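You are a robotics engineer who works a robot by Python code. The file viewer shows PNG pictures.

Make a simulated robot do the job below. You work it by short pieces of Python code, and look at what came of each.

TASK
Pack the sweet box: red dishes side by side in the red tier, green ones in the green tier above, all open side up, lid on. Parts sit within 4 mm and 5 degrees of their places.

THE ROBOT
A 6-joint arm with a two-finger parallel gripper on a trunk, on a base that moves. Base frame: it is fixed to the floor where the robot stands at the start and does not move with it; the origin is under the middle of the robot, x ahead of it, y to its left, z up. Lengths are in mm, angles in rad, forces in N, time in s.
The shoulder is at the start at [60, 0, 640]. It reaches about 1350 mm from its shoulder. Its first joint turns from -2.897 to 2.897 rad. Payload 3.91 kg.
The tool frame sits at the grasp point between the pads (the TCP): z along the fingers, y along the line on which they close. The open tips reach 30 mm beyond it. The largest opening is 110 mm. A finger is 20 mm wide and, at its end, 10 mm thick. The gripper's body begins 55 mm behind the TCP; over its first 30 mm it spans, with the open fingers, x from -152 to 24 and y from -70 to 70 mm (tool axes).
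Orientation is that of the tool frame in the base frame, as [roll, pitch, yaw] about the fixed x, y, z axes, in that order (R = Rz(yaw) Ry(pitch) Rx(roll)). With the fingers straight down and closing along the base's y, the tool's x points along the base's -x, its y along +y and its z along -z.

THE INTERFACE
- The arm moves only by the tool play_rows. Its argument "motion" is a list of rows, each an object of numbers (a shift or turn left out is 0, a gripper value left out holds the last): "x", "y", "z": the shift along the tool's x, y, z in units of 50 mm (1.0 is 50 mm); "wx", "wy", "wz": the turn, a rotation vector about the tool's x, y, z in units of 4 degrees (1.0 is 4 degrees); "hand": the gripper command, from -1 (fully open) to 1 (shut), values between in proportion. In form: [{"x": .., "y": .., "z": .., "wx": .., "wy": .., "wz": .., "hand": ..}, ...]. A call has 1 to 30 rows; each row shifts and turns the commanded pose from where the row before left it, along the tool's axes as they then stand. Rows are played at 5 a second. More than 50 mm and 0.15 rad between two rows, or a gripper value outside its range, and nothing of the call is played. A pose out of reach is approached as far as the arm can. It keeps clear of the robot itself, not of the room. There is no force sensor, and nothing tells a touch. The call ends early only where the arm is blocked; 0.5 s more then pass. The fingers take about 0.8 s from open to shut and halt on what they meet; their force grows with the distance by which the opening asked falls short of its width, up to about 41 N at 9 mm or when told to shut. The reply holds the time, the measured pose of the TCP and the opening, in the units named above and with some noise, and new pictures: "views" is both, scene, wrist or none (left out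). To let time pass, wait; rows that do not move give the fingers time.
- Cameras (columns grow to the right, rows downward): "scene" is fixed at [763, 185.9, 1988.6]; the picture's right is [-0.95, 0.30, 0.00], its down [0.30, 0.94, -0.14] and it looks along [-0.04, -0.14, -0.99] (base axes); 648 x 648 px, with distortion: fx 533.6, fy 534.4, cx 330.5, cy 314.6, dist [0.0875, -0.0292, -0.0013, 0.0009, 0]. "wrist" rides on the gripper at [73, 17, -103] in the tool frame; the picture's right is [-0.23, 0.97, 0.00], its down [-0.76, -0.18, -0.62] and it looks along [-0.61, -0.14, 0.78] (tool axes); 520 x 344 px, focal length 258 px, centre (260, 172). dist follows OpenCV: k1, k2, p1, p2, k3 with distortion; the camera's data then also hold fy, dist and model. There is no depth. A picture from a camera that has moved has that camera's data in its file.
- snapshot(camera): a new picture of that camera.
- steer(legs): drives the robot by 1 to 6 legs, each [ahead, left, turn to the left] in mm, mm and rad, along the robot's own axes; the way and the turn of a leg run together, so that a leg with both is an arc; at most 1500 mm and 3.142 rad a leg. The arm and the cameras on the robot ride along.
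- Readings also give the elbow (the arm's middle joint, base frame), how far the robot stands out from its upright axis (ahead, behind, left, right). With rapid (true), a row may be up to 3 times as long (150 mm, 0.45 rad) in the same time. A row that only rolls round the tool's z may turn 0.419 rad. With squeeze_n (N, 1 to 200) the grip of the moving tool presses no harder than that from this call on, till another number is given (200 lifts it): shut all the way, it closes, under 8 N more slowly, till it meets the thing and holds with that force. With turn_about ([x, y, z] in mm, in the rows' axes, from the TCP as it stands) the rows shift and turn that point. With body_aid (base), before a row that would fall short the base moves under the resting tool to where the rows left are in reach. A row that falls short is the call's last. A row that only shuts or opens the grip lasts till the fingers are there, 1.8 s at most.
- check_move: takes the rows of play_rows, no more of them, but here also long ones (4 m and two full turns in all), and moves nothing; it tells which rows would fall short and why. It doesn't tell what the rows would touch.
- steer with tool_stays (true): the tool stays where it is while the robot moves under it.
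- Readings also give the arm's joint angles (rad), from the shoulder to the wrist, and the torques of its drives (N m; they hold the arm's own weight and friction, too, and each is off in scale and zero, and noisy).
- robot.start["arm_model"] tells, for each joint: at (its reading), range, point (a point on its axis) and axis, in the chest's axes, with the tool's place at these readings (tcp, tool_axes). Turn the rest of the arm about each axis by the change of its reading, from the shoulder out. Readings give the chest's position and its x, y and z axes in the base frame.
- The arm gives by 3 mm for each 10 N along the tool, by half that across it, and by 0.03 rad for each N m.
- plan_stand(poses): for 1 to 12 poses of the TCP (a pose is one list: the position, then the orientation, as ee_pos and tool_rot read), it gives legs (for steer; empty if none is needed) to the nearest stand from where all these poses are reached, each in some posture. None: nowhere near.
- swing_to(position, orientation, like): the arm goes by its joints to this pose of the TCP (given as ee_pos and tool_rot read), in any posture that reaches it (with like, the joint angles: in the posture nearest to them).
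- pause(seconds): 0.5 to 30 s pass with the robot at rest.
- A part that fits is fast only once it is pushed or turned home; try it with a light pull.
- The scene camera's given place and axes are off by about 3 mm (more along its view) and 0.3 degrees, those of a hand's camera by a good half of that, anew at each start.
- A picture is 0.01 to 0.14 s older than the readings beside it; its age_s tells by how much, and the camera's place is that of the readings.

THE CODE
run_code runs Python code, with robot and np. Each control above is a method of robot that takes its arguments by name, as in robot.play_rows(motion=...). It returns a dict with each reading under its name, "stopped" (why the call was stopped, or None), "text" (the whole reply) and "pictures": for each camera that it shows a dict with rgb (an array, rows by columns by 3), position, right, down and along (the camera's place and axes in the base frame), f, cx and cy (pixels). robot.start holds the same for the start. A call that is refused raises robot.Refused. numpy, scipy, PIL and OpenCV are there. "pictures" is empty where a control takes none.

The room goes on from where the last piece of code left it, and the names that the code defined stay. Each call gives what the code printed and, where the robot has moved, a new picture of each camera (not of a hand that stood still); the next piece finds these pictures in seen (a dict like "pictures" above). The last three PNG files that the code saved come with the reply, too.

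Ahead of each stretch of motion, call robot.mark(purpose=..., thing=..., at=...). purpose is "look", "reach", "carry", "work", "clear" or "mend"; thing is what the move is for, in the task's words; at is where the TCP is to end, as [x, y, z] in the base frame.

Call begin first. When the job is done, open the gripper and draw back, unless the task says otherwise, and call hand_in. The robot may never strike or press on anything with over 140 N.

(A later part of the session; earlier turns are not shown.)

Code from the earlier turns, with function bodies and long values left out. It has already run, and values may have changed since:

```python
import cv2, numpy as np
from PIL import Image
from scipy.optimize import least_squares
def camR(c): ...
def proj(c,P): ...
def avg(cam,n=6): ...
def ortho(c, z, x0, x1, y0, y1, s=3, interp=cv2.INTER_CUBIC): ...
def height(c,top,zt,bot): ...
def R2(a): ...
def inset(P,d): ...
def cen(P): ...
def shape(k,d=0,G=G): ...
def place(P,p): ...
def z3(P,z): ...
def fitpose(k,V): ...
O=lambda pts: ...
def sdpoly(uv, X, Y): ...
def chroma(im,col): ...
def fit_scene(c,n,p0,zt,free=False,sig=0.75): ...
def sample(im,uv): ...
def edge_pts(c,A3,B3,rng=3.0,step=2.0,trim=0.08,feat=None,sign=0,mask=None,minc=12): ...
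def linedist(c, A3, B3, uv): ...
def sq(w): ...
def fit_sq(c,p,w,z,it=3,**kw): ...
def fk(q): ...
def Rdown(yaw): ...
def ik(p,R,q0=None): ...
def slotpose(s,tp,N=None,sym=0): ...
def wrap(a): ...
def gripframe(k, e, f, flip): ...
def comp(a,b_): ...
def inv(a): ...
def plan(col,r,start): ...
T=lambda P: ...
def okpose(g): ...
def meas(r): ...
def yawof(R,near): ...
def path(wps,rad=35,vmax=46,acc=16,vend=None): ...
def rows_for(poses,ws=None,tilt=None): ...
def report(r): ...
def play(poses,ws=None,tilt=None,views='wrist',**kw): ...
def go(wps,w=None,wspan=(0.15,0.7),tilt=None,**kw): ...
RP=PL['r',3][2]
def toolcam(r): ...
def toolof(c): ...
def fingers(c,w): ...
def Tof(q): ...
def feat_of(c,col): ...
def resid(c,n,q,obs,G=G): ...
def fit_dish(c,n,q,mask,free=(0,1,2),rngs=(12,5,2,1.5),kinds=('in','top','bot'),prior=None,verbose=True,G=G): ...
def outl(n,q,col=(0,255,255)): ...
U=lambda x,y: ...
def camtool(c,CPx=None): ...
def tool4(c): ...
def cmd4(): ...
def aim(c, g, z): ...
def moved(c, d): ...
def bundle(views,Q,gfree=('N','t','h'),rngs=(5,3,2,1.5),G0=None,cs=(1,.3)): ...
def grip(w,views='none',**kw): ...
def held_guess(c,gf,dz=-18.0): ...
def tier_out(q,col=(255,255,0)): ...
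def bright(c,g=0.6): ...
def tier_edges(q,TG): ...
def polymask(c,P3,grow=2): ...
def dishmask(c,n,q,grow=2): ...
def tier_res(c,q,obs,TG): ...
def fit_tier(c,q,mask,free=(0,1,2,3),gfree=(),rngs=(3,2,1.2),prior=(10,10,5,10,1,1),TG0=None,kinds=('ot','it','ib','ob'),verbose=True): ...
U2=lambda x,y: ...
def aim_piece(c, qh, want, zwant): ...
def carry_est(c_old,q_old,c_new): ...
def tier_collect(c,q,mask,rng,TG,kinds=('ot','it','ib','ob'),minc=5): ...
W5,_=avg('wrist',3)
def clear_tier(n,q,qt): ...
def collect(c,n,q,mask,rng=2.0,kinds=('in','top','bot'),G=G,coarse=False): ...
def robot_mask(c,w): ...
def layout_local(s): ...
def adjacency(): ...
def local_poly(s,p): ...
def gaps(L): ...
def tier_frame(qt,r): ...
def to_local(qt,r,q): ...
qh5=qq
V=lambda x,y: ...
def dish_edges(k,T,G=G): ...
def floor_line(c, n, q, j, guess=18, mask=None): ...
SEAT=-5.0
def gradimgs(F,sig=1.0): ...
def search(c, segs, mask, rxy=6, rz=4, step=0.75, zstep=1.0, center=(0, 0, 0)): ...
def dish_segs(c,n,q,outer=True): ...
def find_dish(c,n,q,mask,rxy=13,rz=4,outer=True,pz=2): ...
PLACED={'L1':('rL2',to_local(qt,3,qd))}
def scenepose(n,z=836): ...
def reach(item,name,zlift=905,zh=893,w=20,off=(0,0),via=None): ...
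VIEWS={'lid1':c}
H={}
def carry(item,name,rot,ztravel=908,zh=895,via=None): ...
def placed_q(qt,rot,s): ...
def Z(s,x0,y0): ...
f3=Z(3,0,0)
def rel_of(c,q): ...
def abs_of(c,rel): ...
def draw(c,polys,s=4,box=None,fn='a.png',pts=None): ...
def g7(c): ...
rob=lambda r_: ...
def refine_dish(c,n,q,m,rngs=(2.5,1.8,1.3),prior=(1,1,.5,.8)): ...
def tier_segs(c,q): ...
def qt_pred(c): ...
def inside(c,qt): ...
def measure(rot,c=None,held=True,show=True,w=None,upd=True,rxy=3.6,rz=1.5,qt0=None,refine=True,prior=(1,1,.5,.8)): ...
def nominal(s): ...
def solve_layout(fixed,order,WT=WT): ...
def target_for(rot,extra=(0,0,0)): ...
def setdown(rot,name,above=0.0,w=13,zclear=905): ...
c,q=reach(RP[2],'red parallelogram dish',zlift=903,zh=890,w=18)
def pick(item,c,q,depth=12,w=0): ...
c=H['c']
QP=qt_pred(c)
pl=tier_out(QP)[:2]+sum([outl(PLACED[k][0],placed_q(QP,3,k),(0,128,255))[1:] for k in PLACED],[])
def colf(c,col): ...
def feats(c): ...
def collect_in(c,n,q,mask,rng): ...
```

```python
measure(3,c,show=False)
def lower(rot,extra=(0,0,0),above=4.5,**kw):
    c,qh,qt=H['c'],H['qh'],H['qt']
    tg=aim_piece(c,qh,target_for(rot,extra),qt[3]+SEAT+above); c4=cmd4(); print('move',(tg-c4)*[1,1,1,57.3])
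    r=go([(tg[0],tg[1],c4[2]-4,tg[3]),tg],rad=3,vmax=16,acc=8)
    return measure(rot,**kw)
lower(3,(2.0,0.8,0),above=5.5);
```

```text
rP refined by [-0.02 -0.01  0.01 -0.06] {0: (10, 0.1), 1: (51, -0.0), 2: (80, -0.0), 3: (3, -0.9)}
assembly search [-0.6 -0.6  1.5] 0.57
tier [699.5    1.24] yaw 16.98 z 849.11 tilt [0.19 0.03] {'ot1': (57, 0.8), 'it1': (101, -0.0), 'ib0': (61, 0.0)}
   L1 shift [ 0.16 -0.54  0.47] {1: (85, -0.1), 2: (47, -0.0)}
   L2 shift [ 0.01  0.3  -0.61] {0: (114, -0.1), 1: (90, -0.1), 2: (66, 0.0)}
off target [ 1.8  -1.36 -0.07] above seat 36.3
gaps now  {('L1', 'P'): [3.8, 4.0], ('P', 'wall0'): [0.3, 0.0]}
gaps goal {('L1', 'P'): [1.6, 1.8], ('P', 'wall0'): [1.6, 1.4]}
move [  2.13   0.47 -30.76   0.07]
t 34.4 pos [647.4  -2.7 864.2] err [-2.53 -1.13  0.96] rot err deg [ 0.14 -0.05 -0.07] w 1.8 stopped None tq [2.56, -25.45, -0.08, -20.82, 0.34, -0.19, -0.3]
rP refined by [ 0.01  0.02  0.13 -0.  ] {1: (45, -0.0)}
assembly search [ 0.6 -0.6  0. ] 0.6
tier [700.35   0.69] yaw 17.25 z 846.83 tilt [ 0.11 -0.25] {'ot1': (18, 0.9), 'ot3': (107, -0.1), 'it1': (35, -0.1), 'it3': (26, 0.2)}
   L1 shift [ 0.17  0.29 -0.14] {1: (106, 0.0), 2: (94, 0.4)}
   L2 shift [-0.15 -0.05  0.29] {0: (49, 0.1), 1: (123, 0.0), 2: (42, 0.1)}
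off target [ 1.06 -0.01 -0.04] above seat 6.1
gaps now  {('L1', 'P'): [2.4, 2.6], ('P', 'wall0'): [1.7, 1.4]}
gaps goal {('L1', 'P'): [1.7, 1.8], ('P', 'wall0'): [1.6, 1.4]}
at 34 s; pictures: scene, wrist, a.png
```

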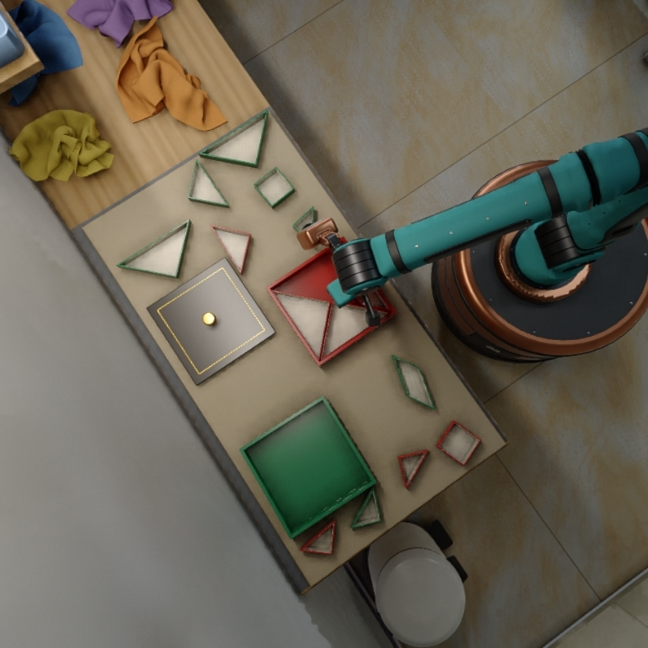

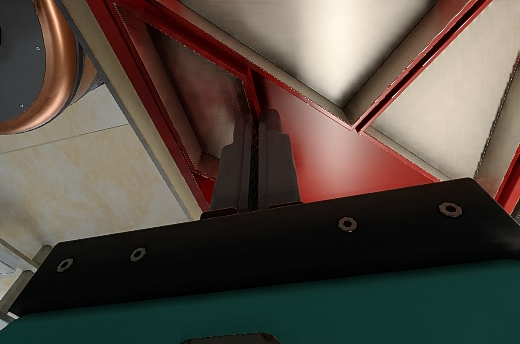

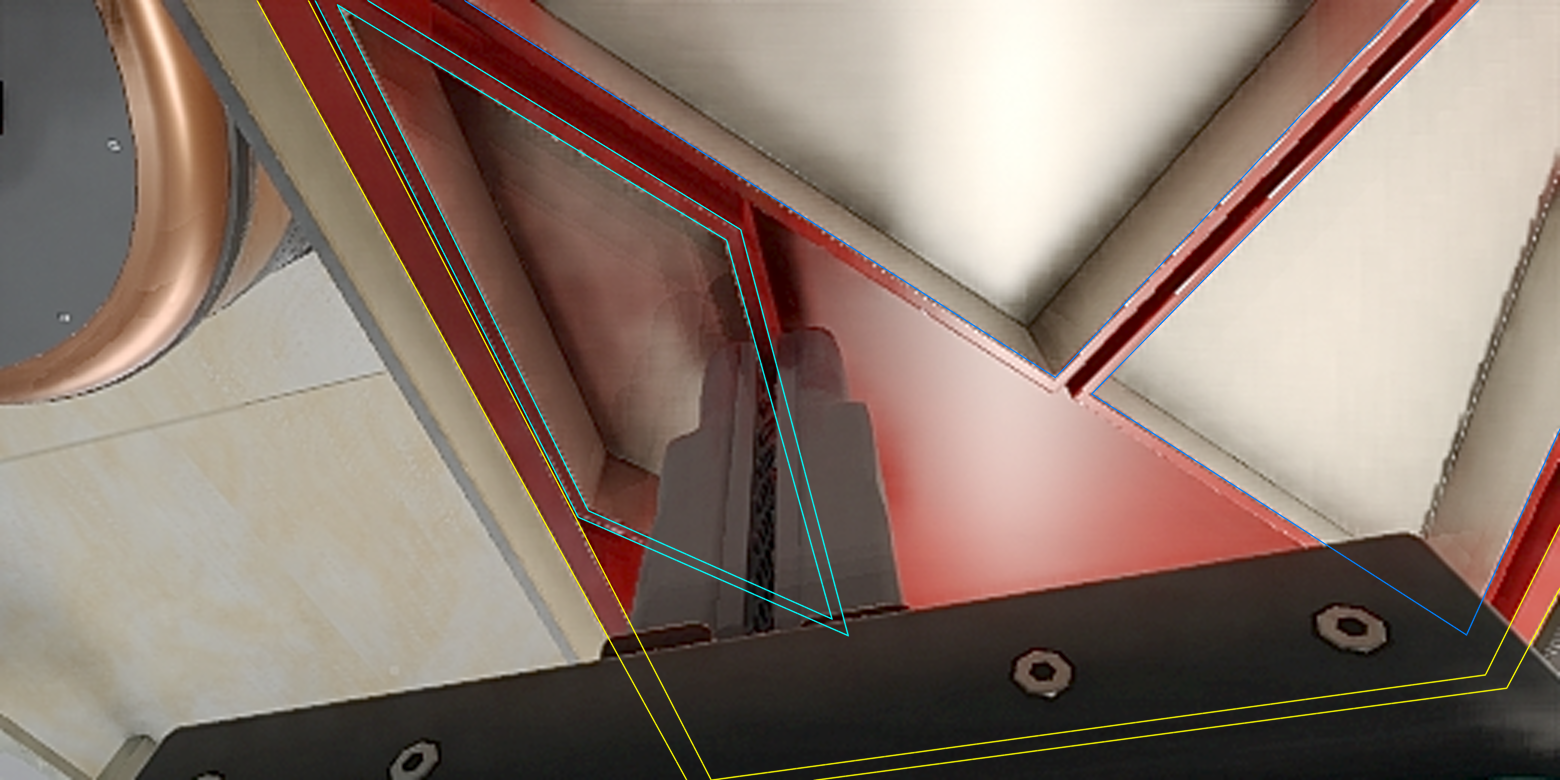

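```python
def collect_in(c,n,q,mask,rng):
    E=dish_edges(n[1],Tof(q)); F=colf(c,n[0]); ch=chroma(c['rgb'],n[0]); obs={}
    for (kind,j),(A_,B_) in E.items():
        if kind!='in' or min((A_-c['position'])@camR(c)[2],(B_-c['position'])@camR(c)[2])<20: continue
        uv,st=edge_pts(c,A_,B_,rng=rng,feat=F,sign=1,mask=mask,minc=3.5,trim=0.05)
        if len(uv)<3: continue
        a,b_=proj(c,[A_,B_]); d=(b_-a)/np.linalg.norm(b_-a); nr=np.array([-d[1],d[0]])
        ci=sample(ch[...,None],uv-2.0*nr)[:,0]; ok=(ci<(.8 if n[0]=='r' else .5))&(sample(ch[...,None],uv+1.2*nr)[:,0]-ci>.08)
        if ok.sum()>=3: obs[kind,j]=uv[ok]
    return obs
measure(3,H['c'],show=False,upd=False)
setdown(3,'red parallelogram dish',above=0.2)
```

```text
rP refined by [ 0.05  0.06 -0.01  0.24] {0: (6, 0.1), 1: (52, -0.0), 2: (85, -0.0), 3: (3, -0.7)}
assembly search [ 0.6 -1.2  0. ] 0.6
tier [700.44   0.51] yaw 17.23 z 846.86 tilt [ 0.12 -0.23] {'ot1': (18, 0.9), 'ot3': (107, -0.1), 'it1': (34, -0.1), 'it3': (12, 0.2)}
   L1 shift [0.27 0.43 0.05] {1: (113, 0.0), 2: (106, -0.2)}
   L2 shift [-0.24 -0.05  0.09] {0: (54, 0.1), 1: (123, 0.1), 2: (42, 0.1)}
off target [ 0.85  0.01 -0.02] above seat 6.3
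gaps now  {('L1', 'P'): [2.3, 2.4], ('P', 'wall0'): [1.7, 1.4]}
gaps goal {('L1', 'P'): [1.7, 1.8], ('P', 'wall0'): [1.6, 1.4]}
move [-0.25  0.82 -6.13  0.02]
t 35.3 pos [648.9  -1.8 860.2] err [-0.78 -1.05  3.09] rot err deg [ 0.01 -0.03 -0.15] w 1.8 stopped None tq [2.42, -23.81, -0.53, -19.52, 0.51, -0.29, -0.39]
t 35.9 pos [648.3  -0.6 858.3] err [-1.38  0.15  1.19] rot err deg [-0.03  0.09 -0.15] w 12.7 stopped None tq [4.07, -25.55, 0.02, -20.45, 0.44, -0.08, -0.34]
rP refined by [-0.19 -0.69  0.    0.25] {0: (49, -0.0), 1: (53, -0.0)}
assembly search [-0.6 -0.6  0. ] 0.6
tier [699.12   1.6 ] yaw 17.01 z 847.68 tilt [ 0.19 -0.22] {'ot3': (97, -0.1), 'it1': (16, 0.1), 'it3': (83, 0.2)}
   L1 shift [ 0.31 -0.21 -1.33] {1: (64, -0.0), 2: (131, 0.0)}
   L2 shift [-0.3  -0.17  0.5 ] {0: (38, 0.0), 1: (136, 0.0), 2: (35, 0.0)}
off target [0.68 0.64 0.27] above seat -0.3
gaps now  {('L1', 'P'): [2.6, 1.7], ('P', 'wall0'): [2.0, 2.1]}
gaps goal {('L1', 'P'): [2.3, 1.7], ('P', 'wall0'): [1.7, 1.3]}
from nominal [0.26 0.29 0.02]
at 36 s; pictures: scene, wrist, a.png
```

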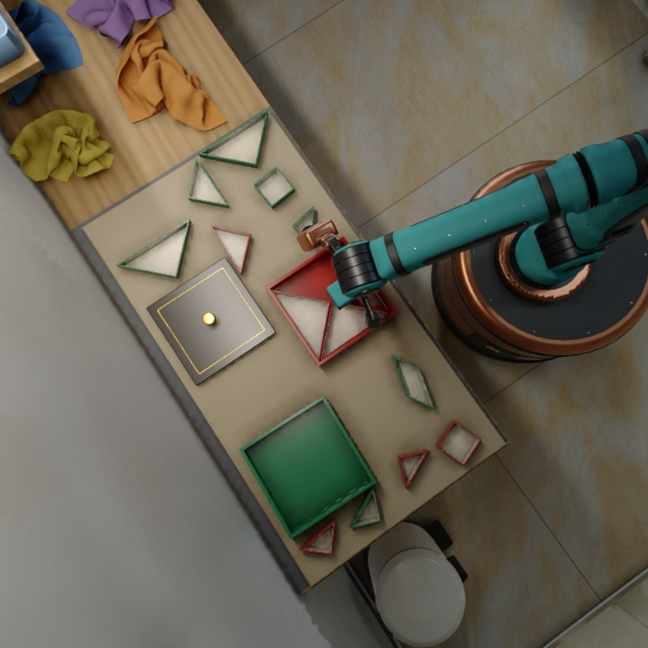

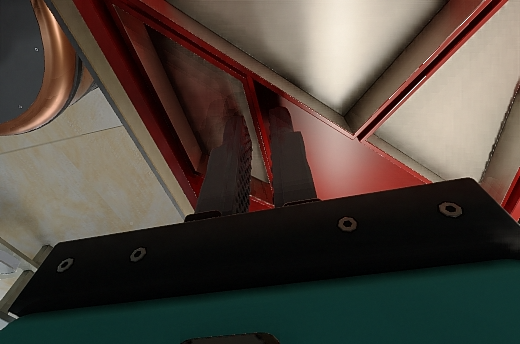

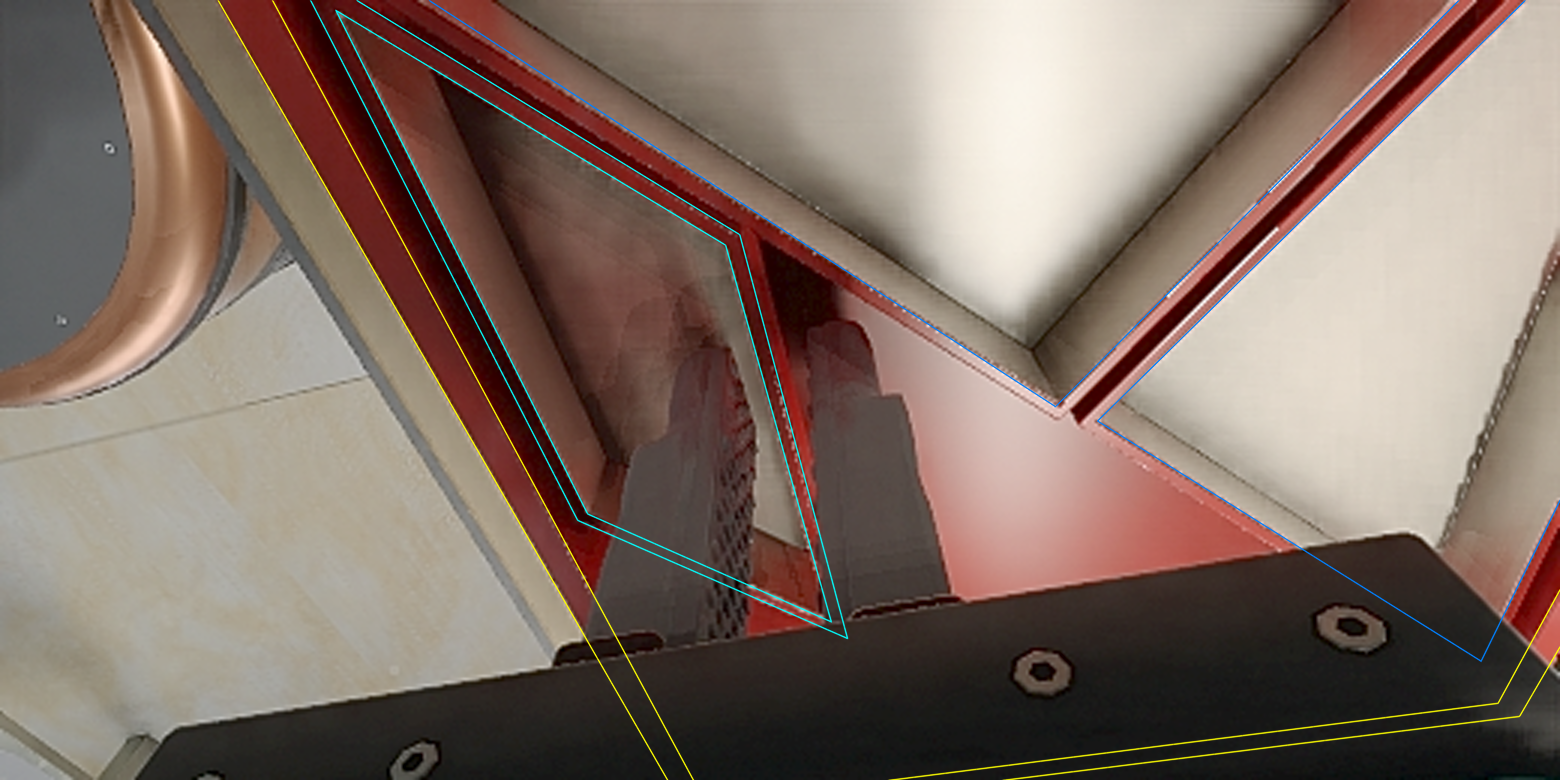

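```python
PLACED['L1']=(PLACED['L1'][0],PLACED['L1'][1]+[-.2,.2,.011]); PLACED['L2']=(PLACED['L2'][0],PLACED['L2'][1]+[.1,.1,-.003])
for k in PLACED: print(k,(PLACED[k][1]-nominal(k))*[1,1,57.3])
c,q=reach(RP[3],'small red triangle dish',zlift=908,zh=893,w=17,off=(-1,1))
```

```text
L1 [-0.44 -0.63 -0.18]
L2 [-0.56  0.81  0.04]
P [0.26 0.29 0.02]
t 40.1 pos [847.2 474.6 895.8] err [-1.73  1.69  2.8 ] rot err deg [-0.11 -0.24  0.06] w 16.8 stopped None tq [2.94, -56.45, -0.58, -21.24, 0.49, 0.1, -0.42]
search [-2.  0.  4.] 0.43
rT1 xy [868.75 469.71] yaw 21.18 z 846.04 tilt [0. 0.] mad 0.17 {'in0': 38, 'in1': 32, 'in2': 39}
vs scene [-0.87  3.76] 0.12117260875979022
at 40 s; pictures: scene, wrist, a.png
```

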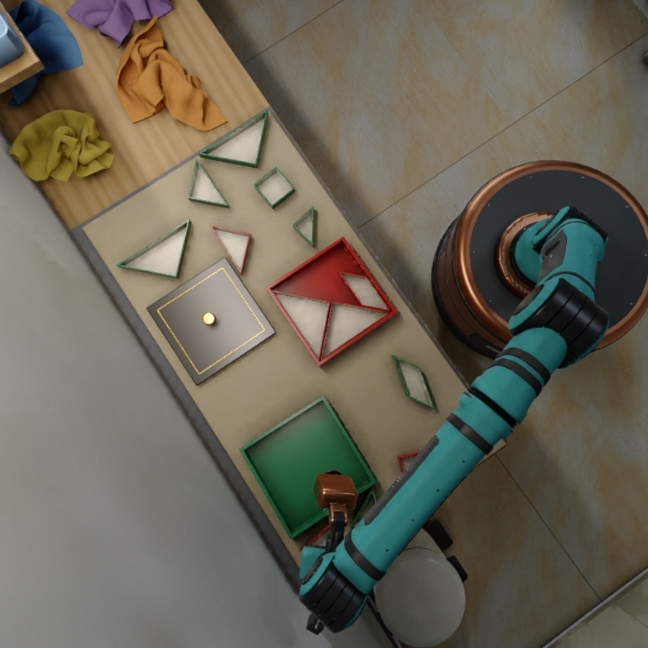

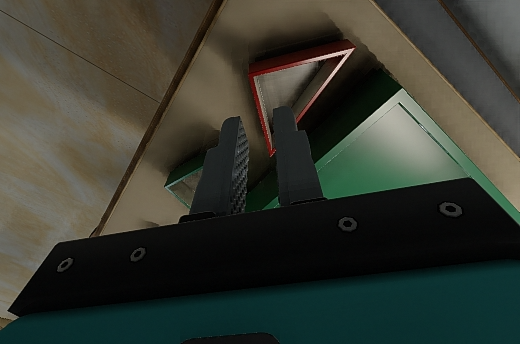

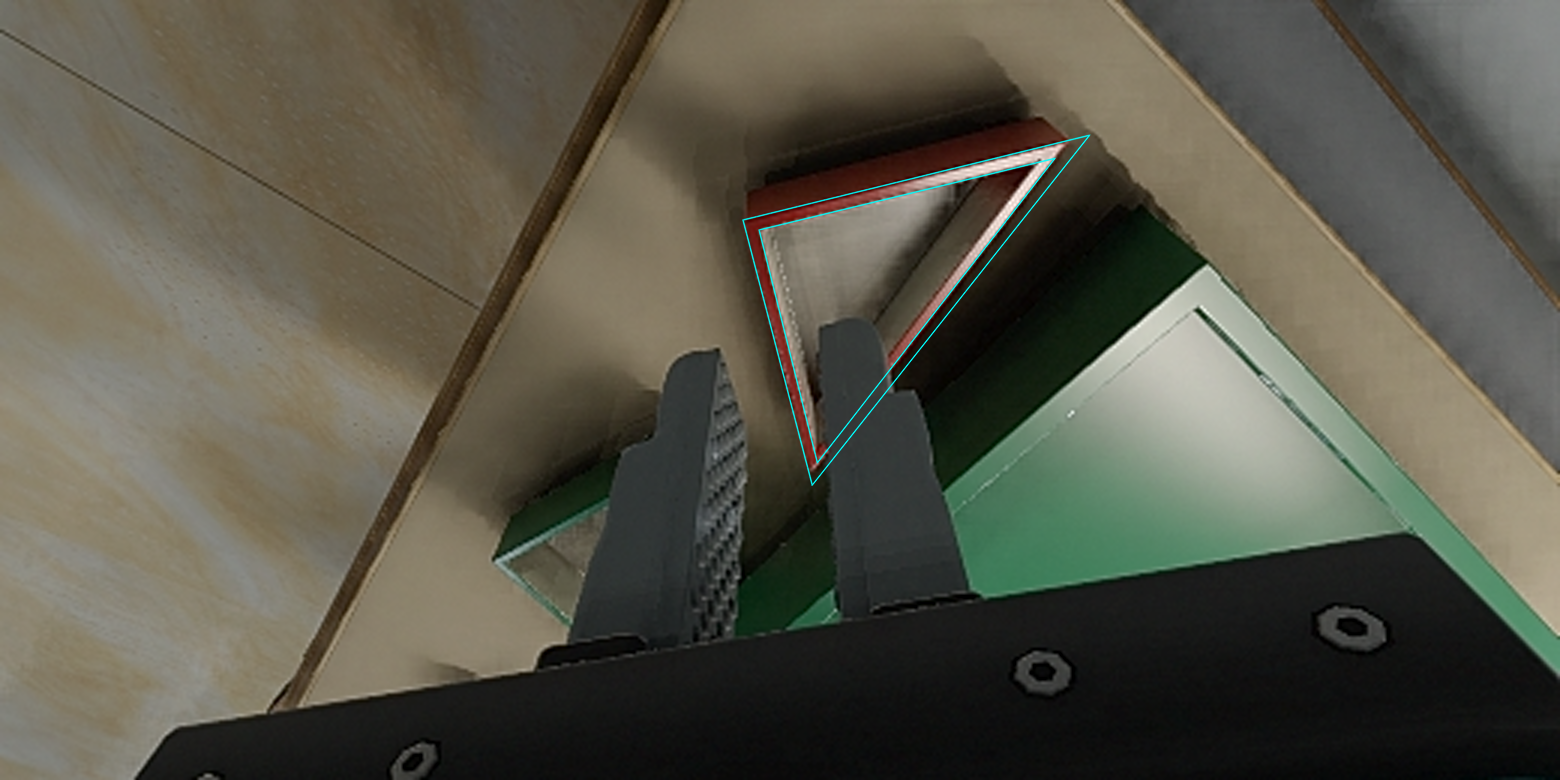

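```python
def fit_corners(c,n,q,cor,zsig=3):
    S=shape(n[1]); q=np.array(q[:4],float); z0=q[3]
    s_=least_squares(lambda x:np.r_[np.concatenate([proj(c,Tof(x)(np.r_[S[j],0]))[0]-u for j,u in cor.items()]),(x[3]-z0)/zsig*.5],q); print('corners',s_.x,np.degrees(s_.x[2]),s_.fun); return np.r_[s_.x,0,0]
q=fit_corners(c,'rT1',np.r_[scenepose('rT1'),837],{2:f3(747,220),1:f3(1068,141),0:f3(815,475)})
q,ob=refine_dish(c,'rT1',q,robot_mask(c,16.8),rngs=(1.5,1.3),prior=(2,2,1,2)); print(q)
def find_dish(c,n,q,mask,rxy=13,rz=2,outer=True,pz=1.2):
    q=np.r_[q[:4],0,0]
    d,sc=search(c,dish_segs(c,n,q,outer),mask,rxy,rz,1.0,2.0); q2=q.copy(); q2[[0,1,3]]+=d; print('search',d,round(sc,2))
    q2,ob=refine_dish(c,n,q2,mask,prior=(3,3,2,pz)); print(n,q2[:2],'yaw %.2f z %.2f'%(np.degrees(q2[2]),q2[3])); return q2,ob
q_,_=find_dish(c,'rT1',np.r_[scenepose('rT1'),837],robot_mask(c,16.8))
draw(bright(c,.7),outl('rT1',q),8,(220,20,400,170),'a.png')
S3,_=avg('scene',4)
def scene_check(S,rot,zt=848):
    qs,e,k=fit_sq(S,[697,3,np.radians(17)],206,zt,minc=4,rng=1.5,it=4)
    return qs
Image.fromarray(ortho(S3,845,560,840,-140,140,4)).save('b.png')
```

```text
corners [867.03 466.58   0.38 835.89] 21.722667222689513 [-0.17  0.82  0.49 -0.21 -0.44 -0.73 -0.18]
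rT1 refined by [-0.58  0.48 -0.32 -0.54] {0: (25, 0.0), 1: (35, 0.0), 2: (37, -0.0)}
[866.46 467.06   0.37 835.35   0.     0.  ]
search [-3.  1.  2.] 0.42
rT1 refined by [-0.09  0.23  0.36 -3.26] {0: (25, -0.0), 1: (35, -0.1), 2: (37, -0.0)}
rT1 [866.53 467.18] yaw 21.42 z 835.74
at 40 s; pictures: a.png, b.png
```

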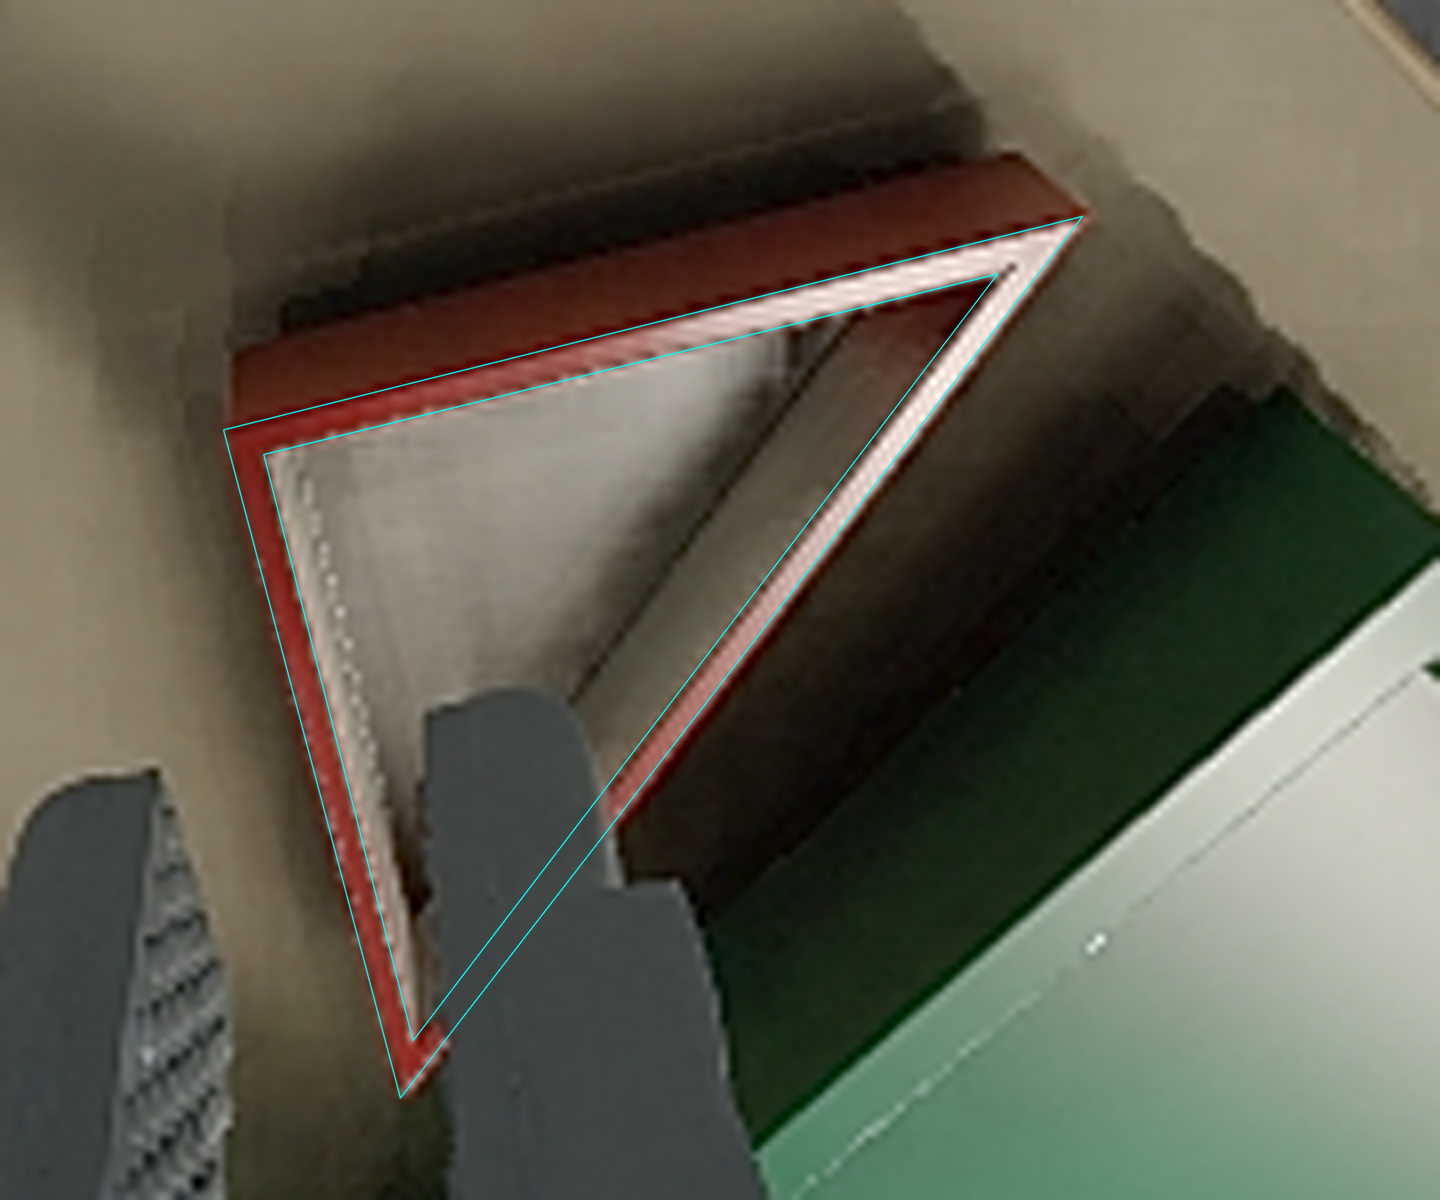

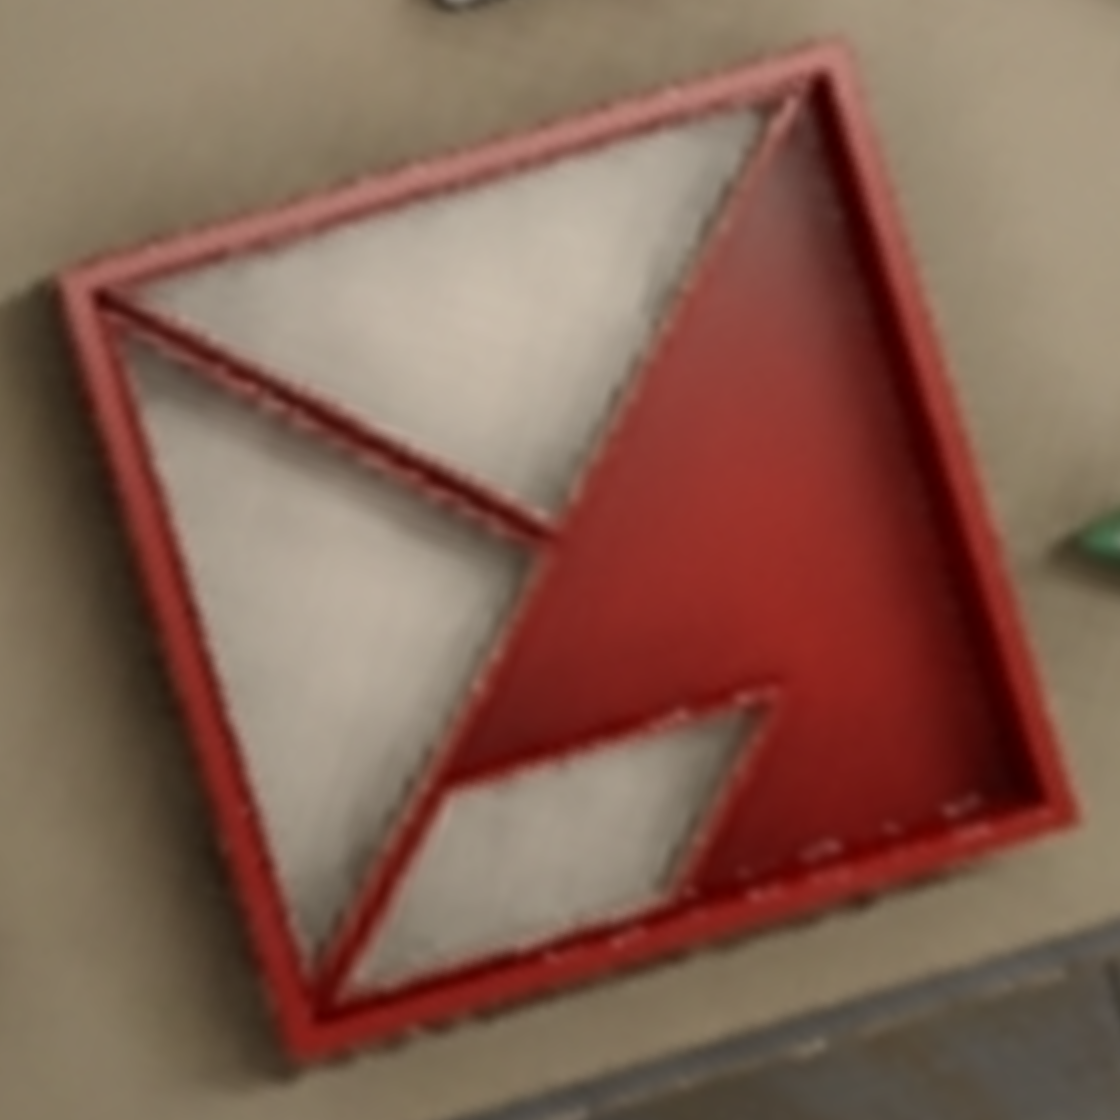

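```python
VIEWS['gt2']=c
q=np.r_[866.8,466.9,np.radians(21.5),836.2,0,0]
r=pick(RP[3],c,q)
r=carry(RP[3],'small red triangle dish',3,ztravel=912,zh=894)
measure(3,upd=False);
```

```text
corr [ -1.14  -0.86 -41.87   0.37]
t 41.5 pos [844.9 472.  853.5] err [-2.89 -0.05  2.37] rot err deg [-0.16 -0.09  0.14] w 16.8 stopped None tq [2.53, -56.14, -0.68, -21.0, 0.32, 0.0, -0.29]
search [1. 2. 0.] 0.39
rT1 refined by [-0.45 -0.87 -0.19 -1.03] {0: (26, 0.0), 1: (49, -0.0), 2: (43, -0.0)}
rT1 [867.35 468.03] yaw 21.31 z 835.17
pre rel [  3.3  -19.51  -0.79 -18.49] [  2.55 -20.42  -0.79]
t 42.2 pos [845.  472.3 853.5] err [-2.79  0.25  2.37] rot err deg [-0.27 -0.04  0.14] w 2.2 stopped None tq [2.51, -56.86, -0.37, -21.25, 0.34, -0.04, -0.25]
t 46.6 pos [747.7 -53.8 894.7] err [-2.68  0.87  0.7 ] rot err deg [-0.09  0.08  0.09] w 2.2 stopped None tq [2.44, -34.75, -0.65, -21.0, 0.31, -0.04, -0.31]
rT1 refined by [ 0.06 -0.17 -0.07  0.06] {0: (45, 0.1), 1: (59, 0.1)}
assembly search [ 0.6   0.6  -0.75] 0.54
tier [702.27   1.61] yaw 16.97 z 846.98 tilt [ 0.11 -0.15] {'ot1': (24, -0.1), 'ot3': (93, 0.0), 'it1': (46, 0.0), 'it3': (101, -0.1), 'ib3': (27, 0.3)}
   L1 shift [ 0.07 -0.25  0.15] {1: (69, -0.1), 2: (76, -0.1)}
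   L2 shift [-0.11 -0.26  0.19] {0: (20, 0.2), 1: (72, 0.1), 2: (104, 0.0)}
   P shift [0.05 0.34 0.2 ] {0: (61, 0.0), 1: (17, -0.1), 2: (53, 0.0), 3: (26, -0.0)}
off target [-0.73 -2.37  0.17] above seat 35.3
gaps now  {('L2', 'T2'): [3.4, 3.2], ('T2', 'wall0'): [2.1, 2.4]}
gaps goal {('L2', 'T2'): [2.1, 2.1], ('T2', 'wall0'): [1.5, 1.6]}
at 47 s; pictures: scene, wrist, a.png
```

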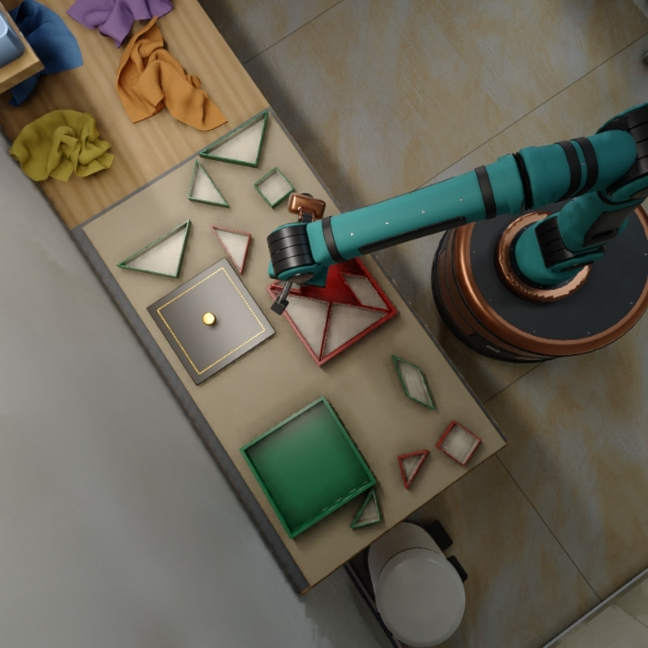

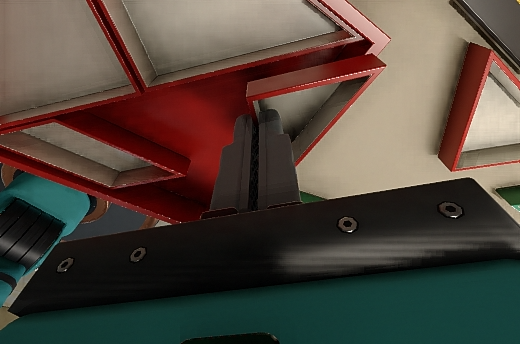

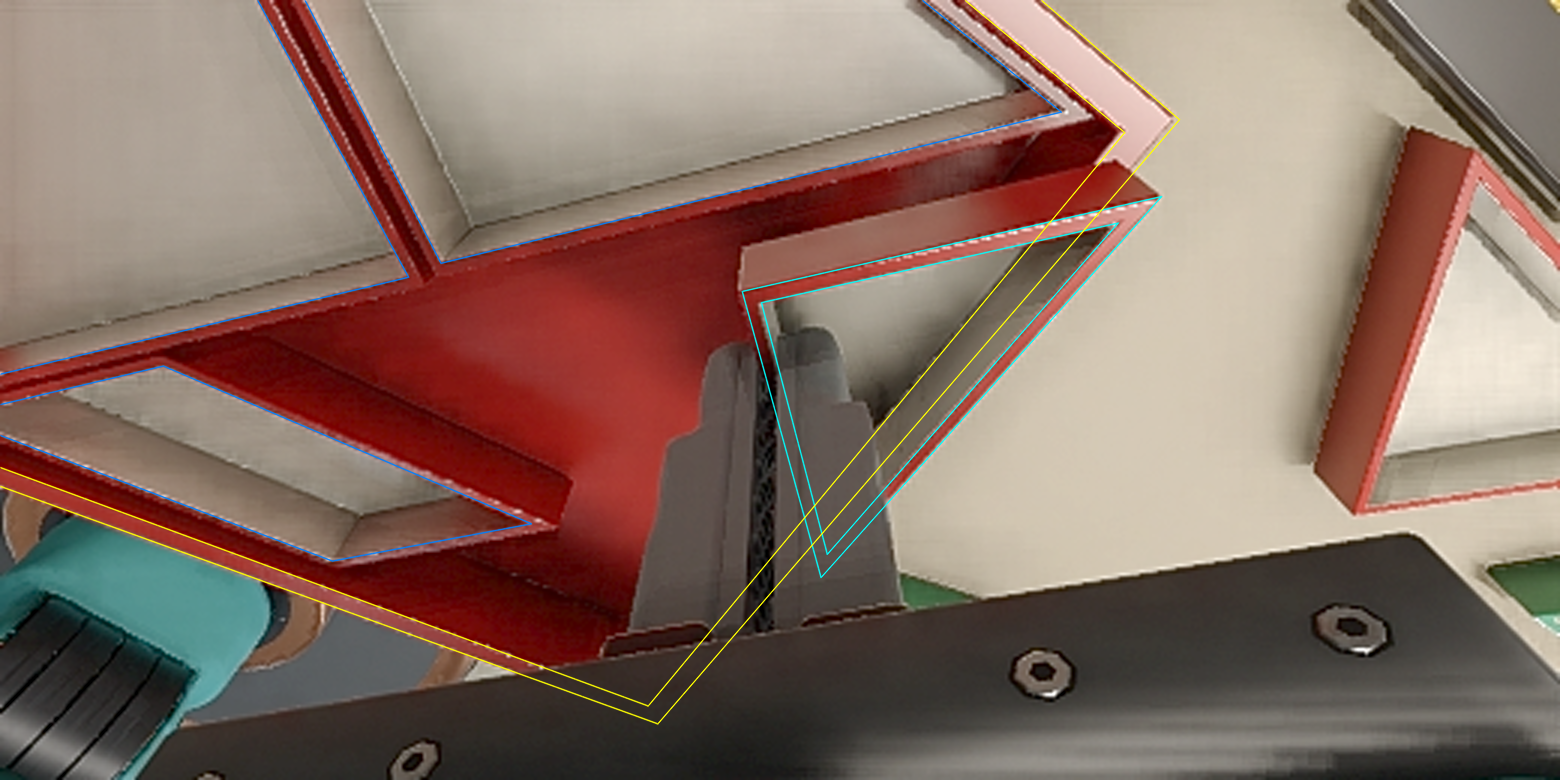

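```python
measure(3,H['c'],show=False)
lower(3,(-0.9,-2.0,0),above=5.5);
```

```text
rT1 refined by [-0.    0.   -0.02 -0.  ] {0: (45, 0.1), 1: (59, 0.1)}
assembly search [ 0.6   0.6  -0.75] 0.54
tier [702.27   1.61] yaw 16.97 z 846.98 tilt [ 0.11 -0.15] {'ot1': (24, -0.1), 'ot3': (93, 0.0), 'it1': (46, 0.0), 'it3': (101, -0.1), 'ib3': (27, 0.3)}
   L1 shift [ 0.07 -0.25  0.15] {1: (69, -0.1), 2: (76, -0.1)}
   L2 shift [-0.11 -0.26  0.19] {0: (20, 0.2), 1: (72, 0.1), 2: (104, 0.0)}
   P shift [0.05 0.34 0.2 ] {0: (61, 0.0), 1: (17, -0.1), 2: (53, 0.0), 3: (26, -0.0)}
off target [-0.81 -2.35  0.14] above seat 35.3
gaps now  {('L2', 'T2'): [3.3, 3.2], ('T2', 'wall0'): [2.1, 2.4]}
gaps goal {('L2', 'T2'): [2.2, 2.3], ('T2', 'wall0'): [1.4, 1.5]}
move [  0.33   0.24 -29.76  -0.14]
t 47.7 pos [749.2 -54.5 865. ] err [-1.51 -0.07  0.76] rot err deg [-0.09  0.08  0.22] w 2.2 stopped None tq [2.3, -36.0, -0.33, -20.45, 0.32, -0.06, -0.33]
rT1 refined by [ 0.15 -0.02  0.05  0.02] {0: (31, -0.1), 1: (46, -0.0)}
assembly search [-0.6  0.6  0. ] 0.61
tier [700.81   1.98] yaw 16.92 z 847.34 tilt [0.16 0.03] {'ot0': (51, -0.2), 'ot1': (66, -0.2), 'ot3': (52, 0.1), 'it0': (41, 0.0), 'it1': (79, 0.2), 'it3': (60, -0.1), 'ib3': (19, 0.6)}
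   L1 shift [ 0.31 -0.23  0.17] {1: (55, 0.0), 2: (110, 0.0)}
   L2 shift [ 0.35 -0.27  0.1 ] {0: (11, 1.1), 1: (106, -0.0), 2: (78, 0.0)}
   P shift [ 0.5  -0.06 -0.19] {0: (50, 0.0), 1: (27, -0.1), 2: (56, 0.0), 3: (9, -0.0)}
off target [-0.49 -1.53  0.22] above seat 5.9
gaps now  {('L2', 'T2'): [2.6, 2.5], ('T2', 'wall0'): [1.7, 2.1]}
gaps goal {('L2', 'T2'): [1.8, 1.9], ('T2', 'wall0'): [1.4, 1.5]}
at 48 s; pictures: scene, wrist, a.png
```

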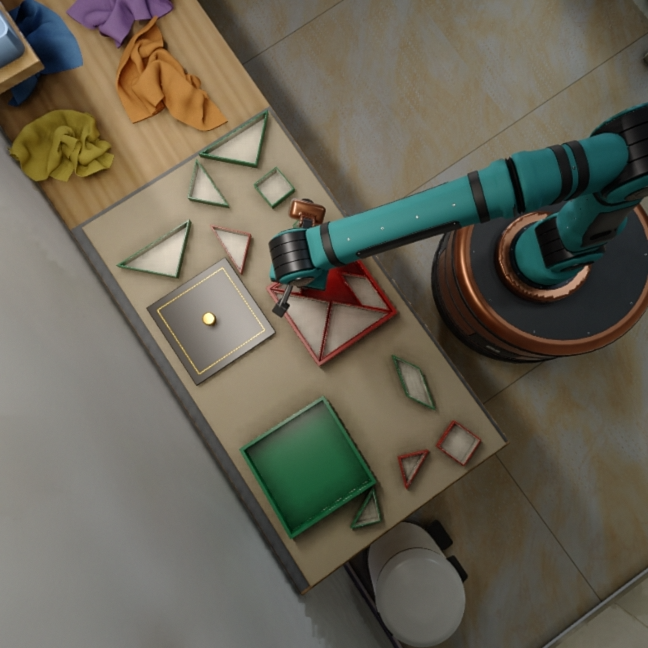

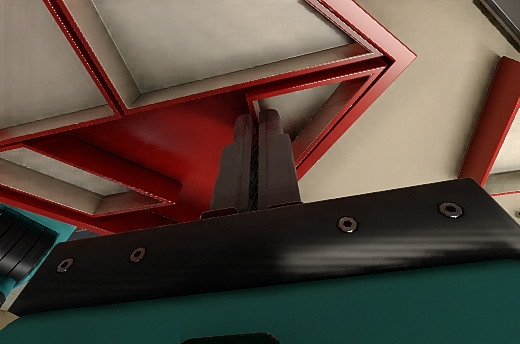

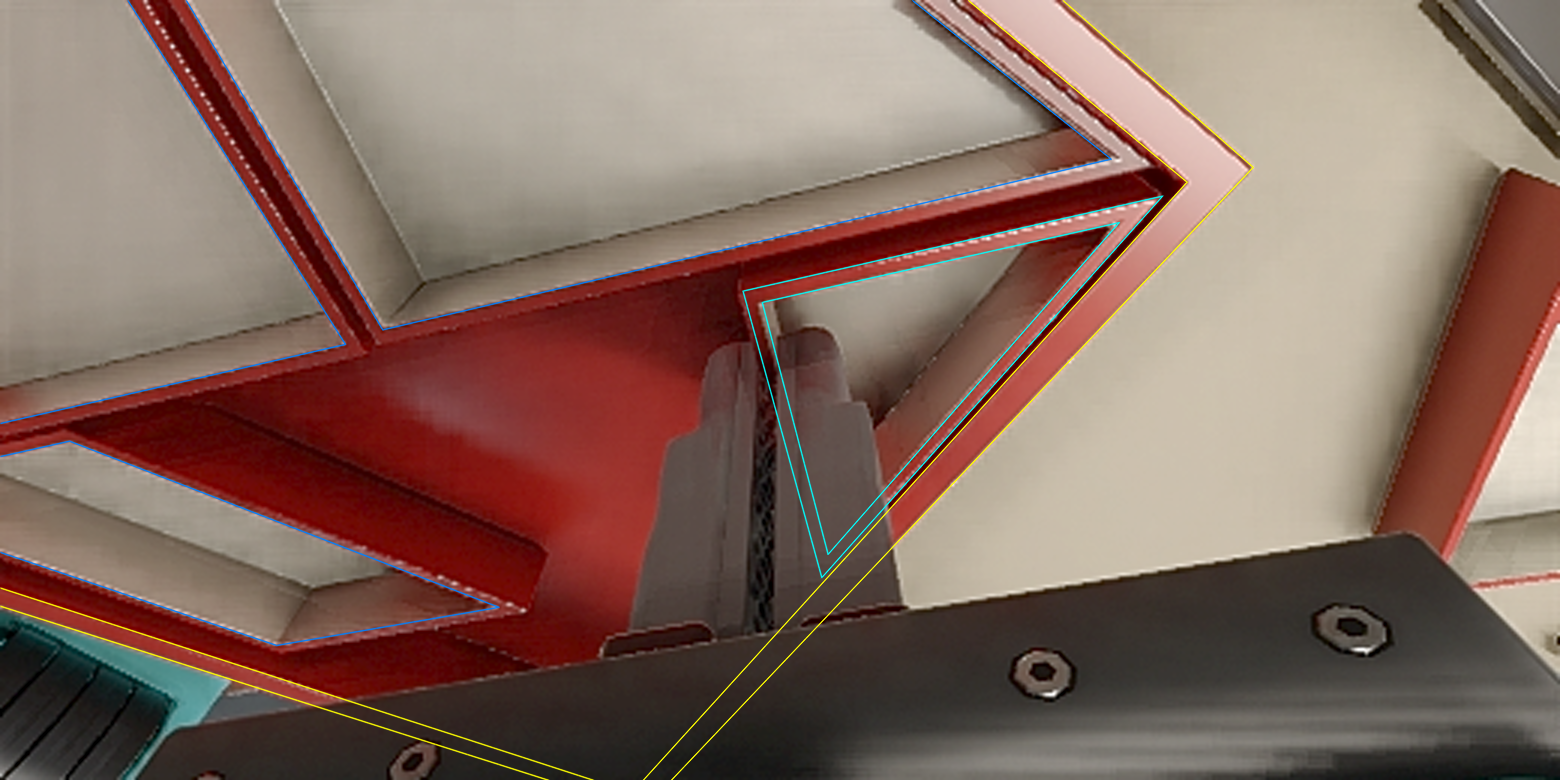

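```python
setdown(3,'small red triangle dish',above=0.4,w=12)
import shutil; shutil.copy('a.png','b.png')
for k in PLACED: print(k,(PLACED[k][1]-nominal(k))*[1,1,57.3])
assert np.abs((H['now']-nominal('T2'))[:2]).max()<2.5 and abs(H['qh'][3]-H['qt'][3]-SEAT)<1.5
c,q=reach(RP[4],'medium red triangle dish',zlift=903,zh=892,w=18,off=(-2,2))
```

```text
move [ 1.64  0.06 -5.52 -0.22]
t 48.7 pos [750.1 -54.4 860.3] err [-2.25 -0.03  1.58] rot err deg [-0.    0.24 -0.19] w 2.2 stopped None tq [2.56, -35.21, 0.16, -20.62, 0.36, -0.12, -0.33]
t 49.3 pos [749.7 -54.2 860. ] err [-2.65  0.17  1.28] rot err deg [-0.18 -0.33 -0.13] w 11.7 stopped None tq [2.46, -36.15, -0.6, -20.18, 0.31, -0.03, -0.31]
rT1 refined by [0.08 0.8  0.02 0.6 ] {0: (27, 0.1), 1: (46, 0.1), 2: (8, -0.1)}
assembly search [ 0.   0.6 -1.5] 0.6
tier [701.55   2.22] yaw 16.79 z 846.45 tilt [ 0.17 -0.02] {'ot0': (43, -0.1), 'ot1': (81, -0.2), 'ot3': (38, 0.0), 'it0': (38, 0.0), 'it1': (90, 0.2), 'it3': (48, -0.1), 'ib0': (10, 0.7), 'ib3': (11, 0.7)}
   L1 shift [0.36 0.07 0.1 ] {1: (51, 0.0), 2: (122, 0.0)}
   L2 shift [0.2  0.15 0.41] {0: (41, 0.0), 1: (118, 0.1), 2: (69, 0.1)}
   P shift [0.4  0.13 0.01] {0: (48, 0.0), 1: (24, 0.0), 2: (58, 0.0), 3: (4, -0.1)}
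off target [-0.28  0.12 -0.2 ] above seat 0.9
gaps now  {('L2', 'T2'): [1.5, 2.1], ('T2', 'wall0'): [1.8, 1.6]}
gaps goal {('L2', 'T2'): [1.8, 2.3], ('T2', 'wall0'): [1.4, 1.5]}
from nominal [ 0.    1.12 -0.13]
L1 [ 0.31 -1.04  0.06]
L2 [-0.12  0.43  0.44]
P [1.2  0.7  0.04]
T2 [ 0.    1.12 -0.13]
t 51.7 pos [ 891.3 -200.1  895.8] err [-2.59  0.65  3.8 ] rot err deg [ 0.18 -0.22 -0.3 ] w 17.8 stopped None tq [2.65, -49.91, -0.33, -21.27, 0.31, -0.2, -0.29]
search [0. 2. 2.] 0.55
rM refined by [-0.6  -1.03 -0.05 -1.85] {0: (88, -0.0), 1: (56, -0.0), 2: (38, -0.1)}
rM [ 867.98 -184.74] yaw 105.33 z 836.15
vs scene [-2.6   2.97] -0.05104581780062546
at 52 s; pictures: scene, wrist, b.png, a.png
```

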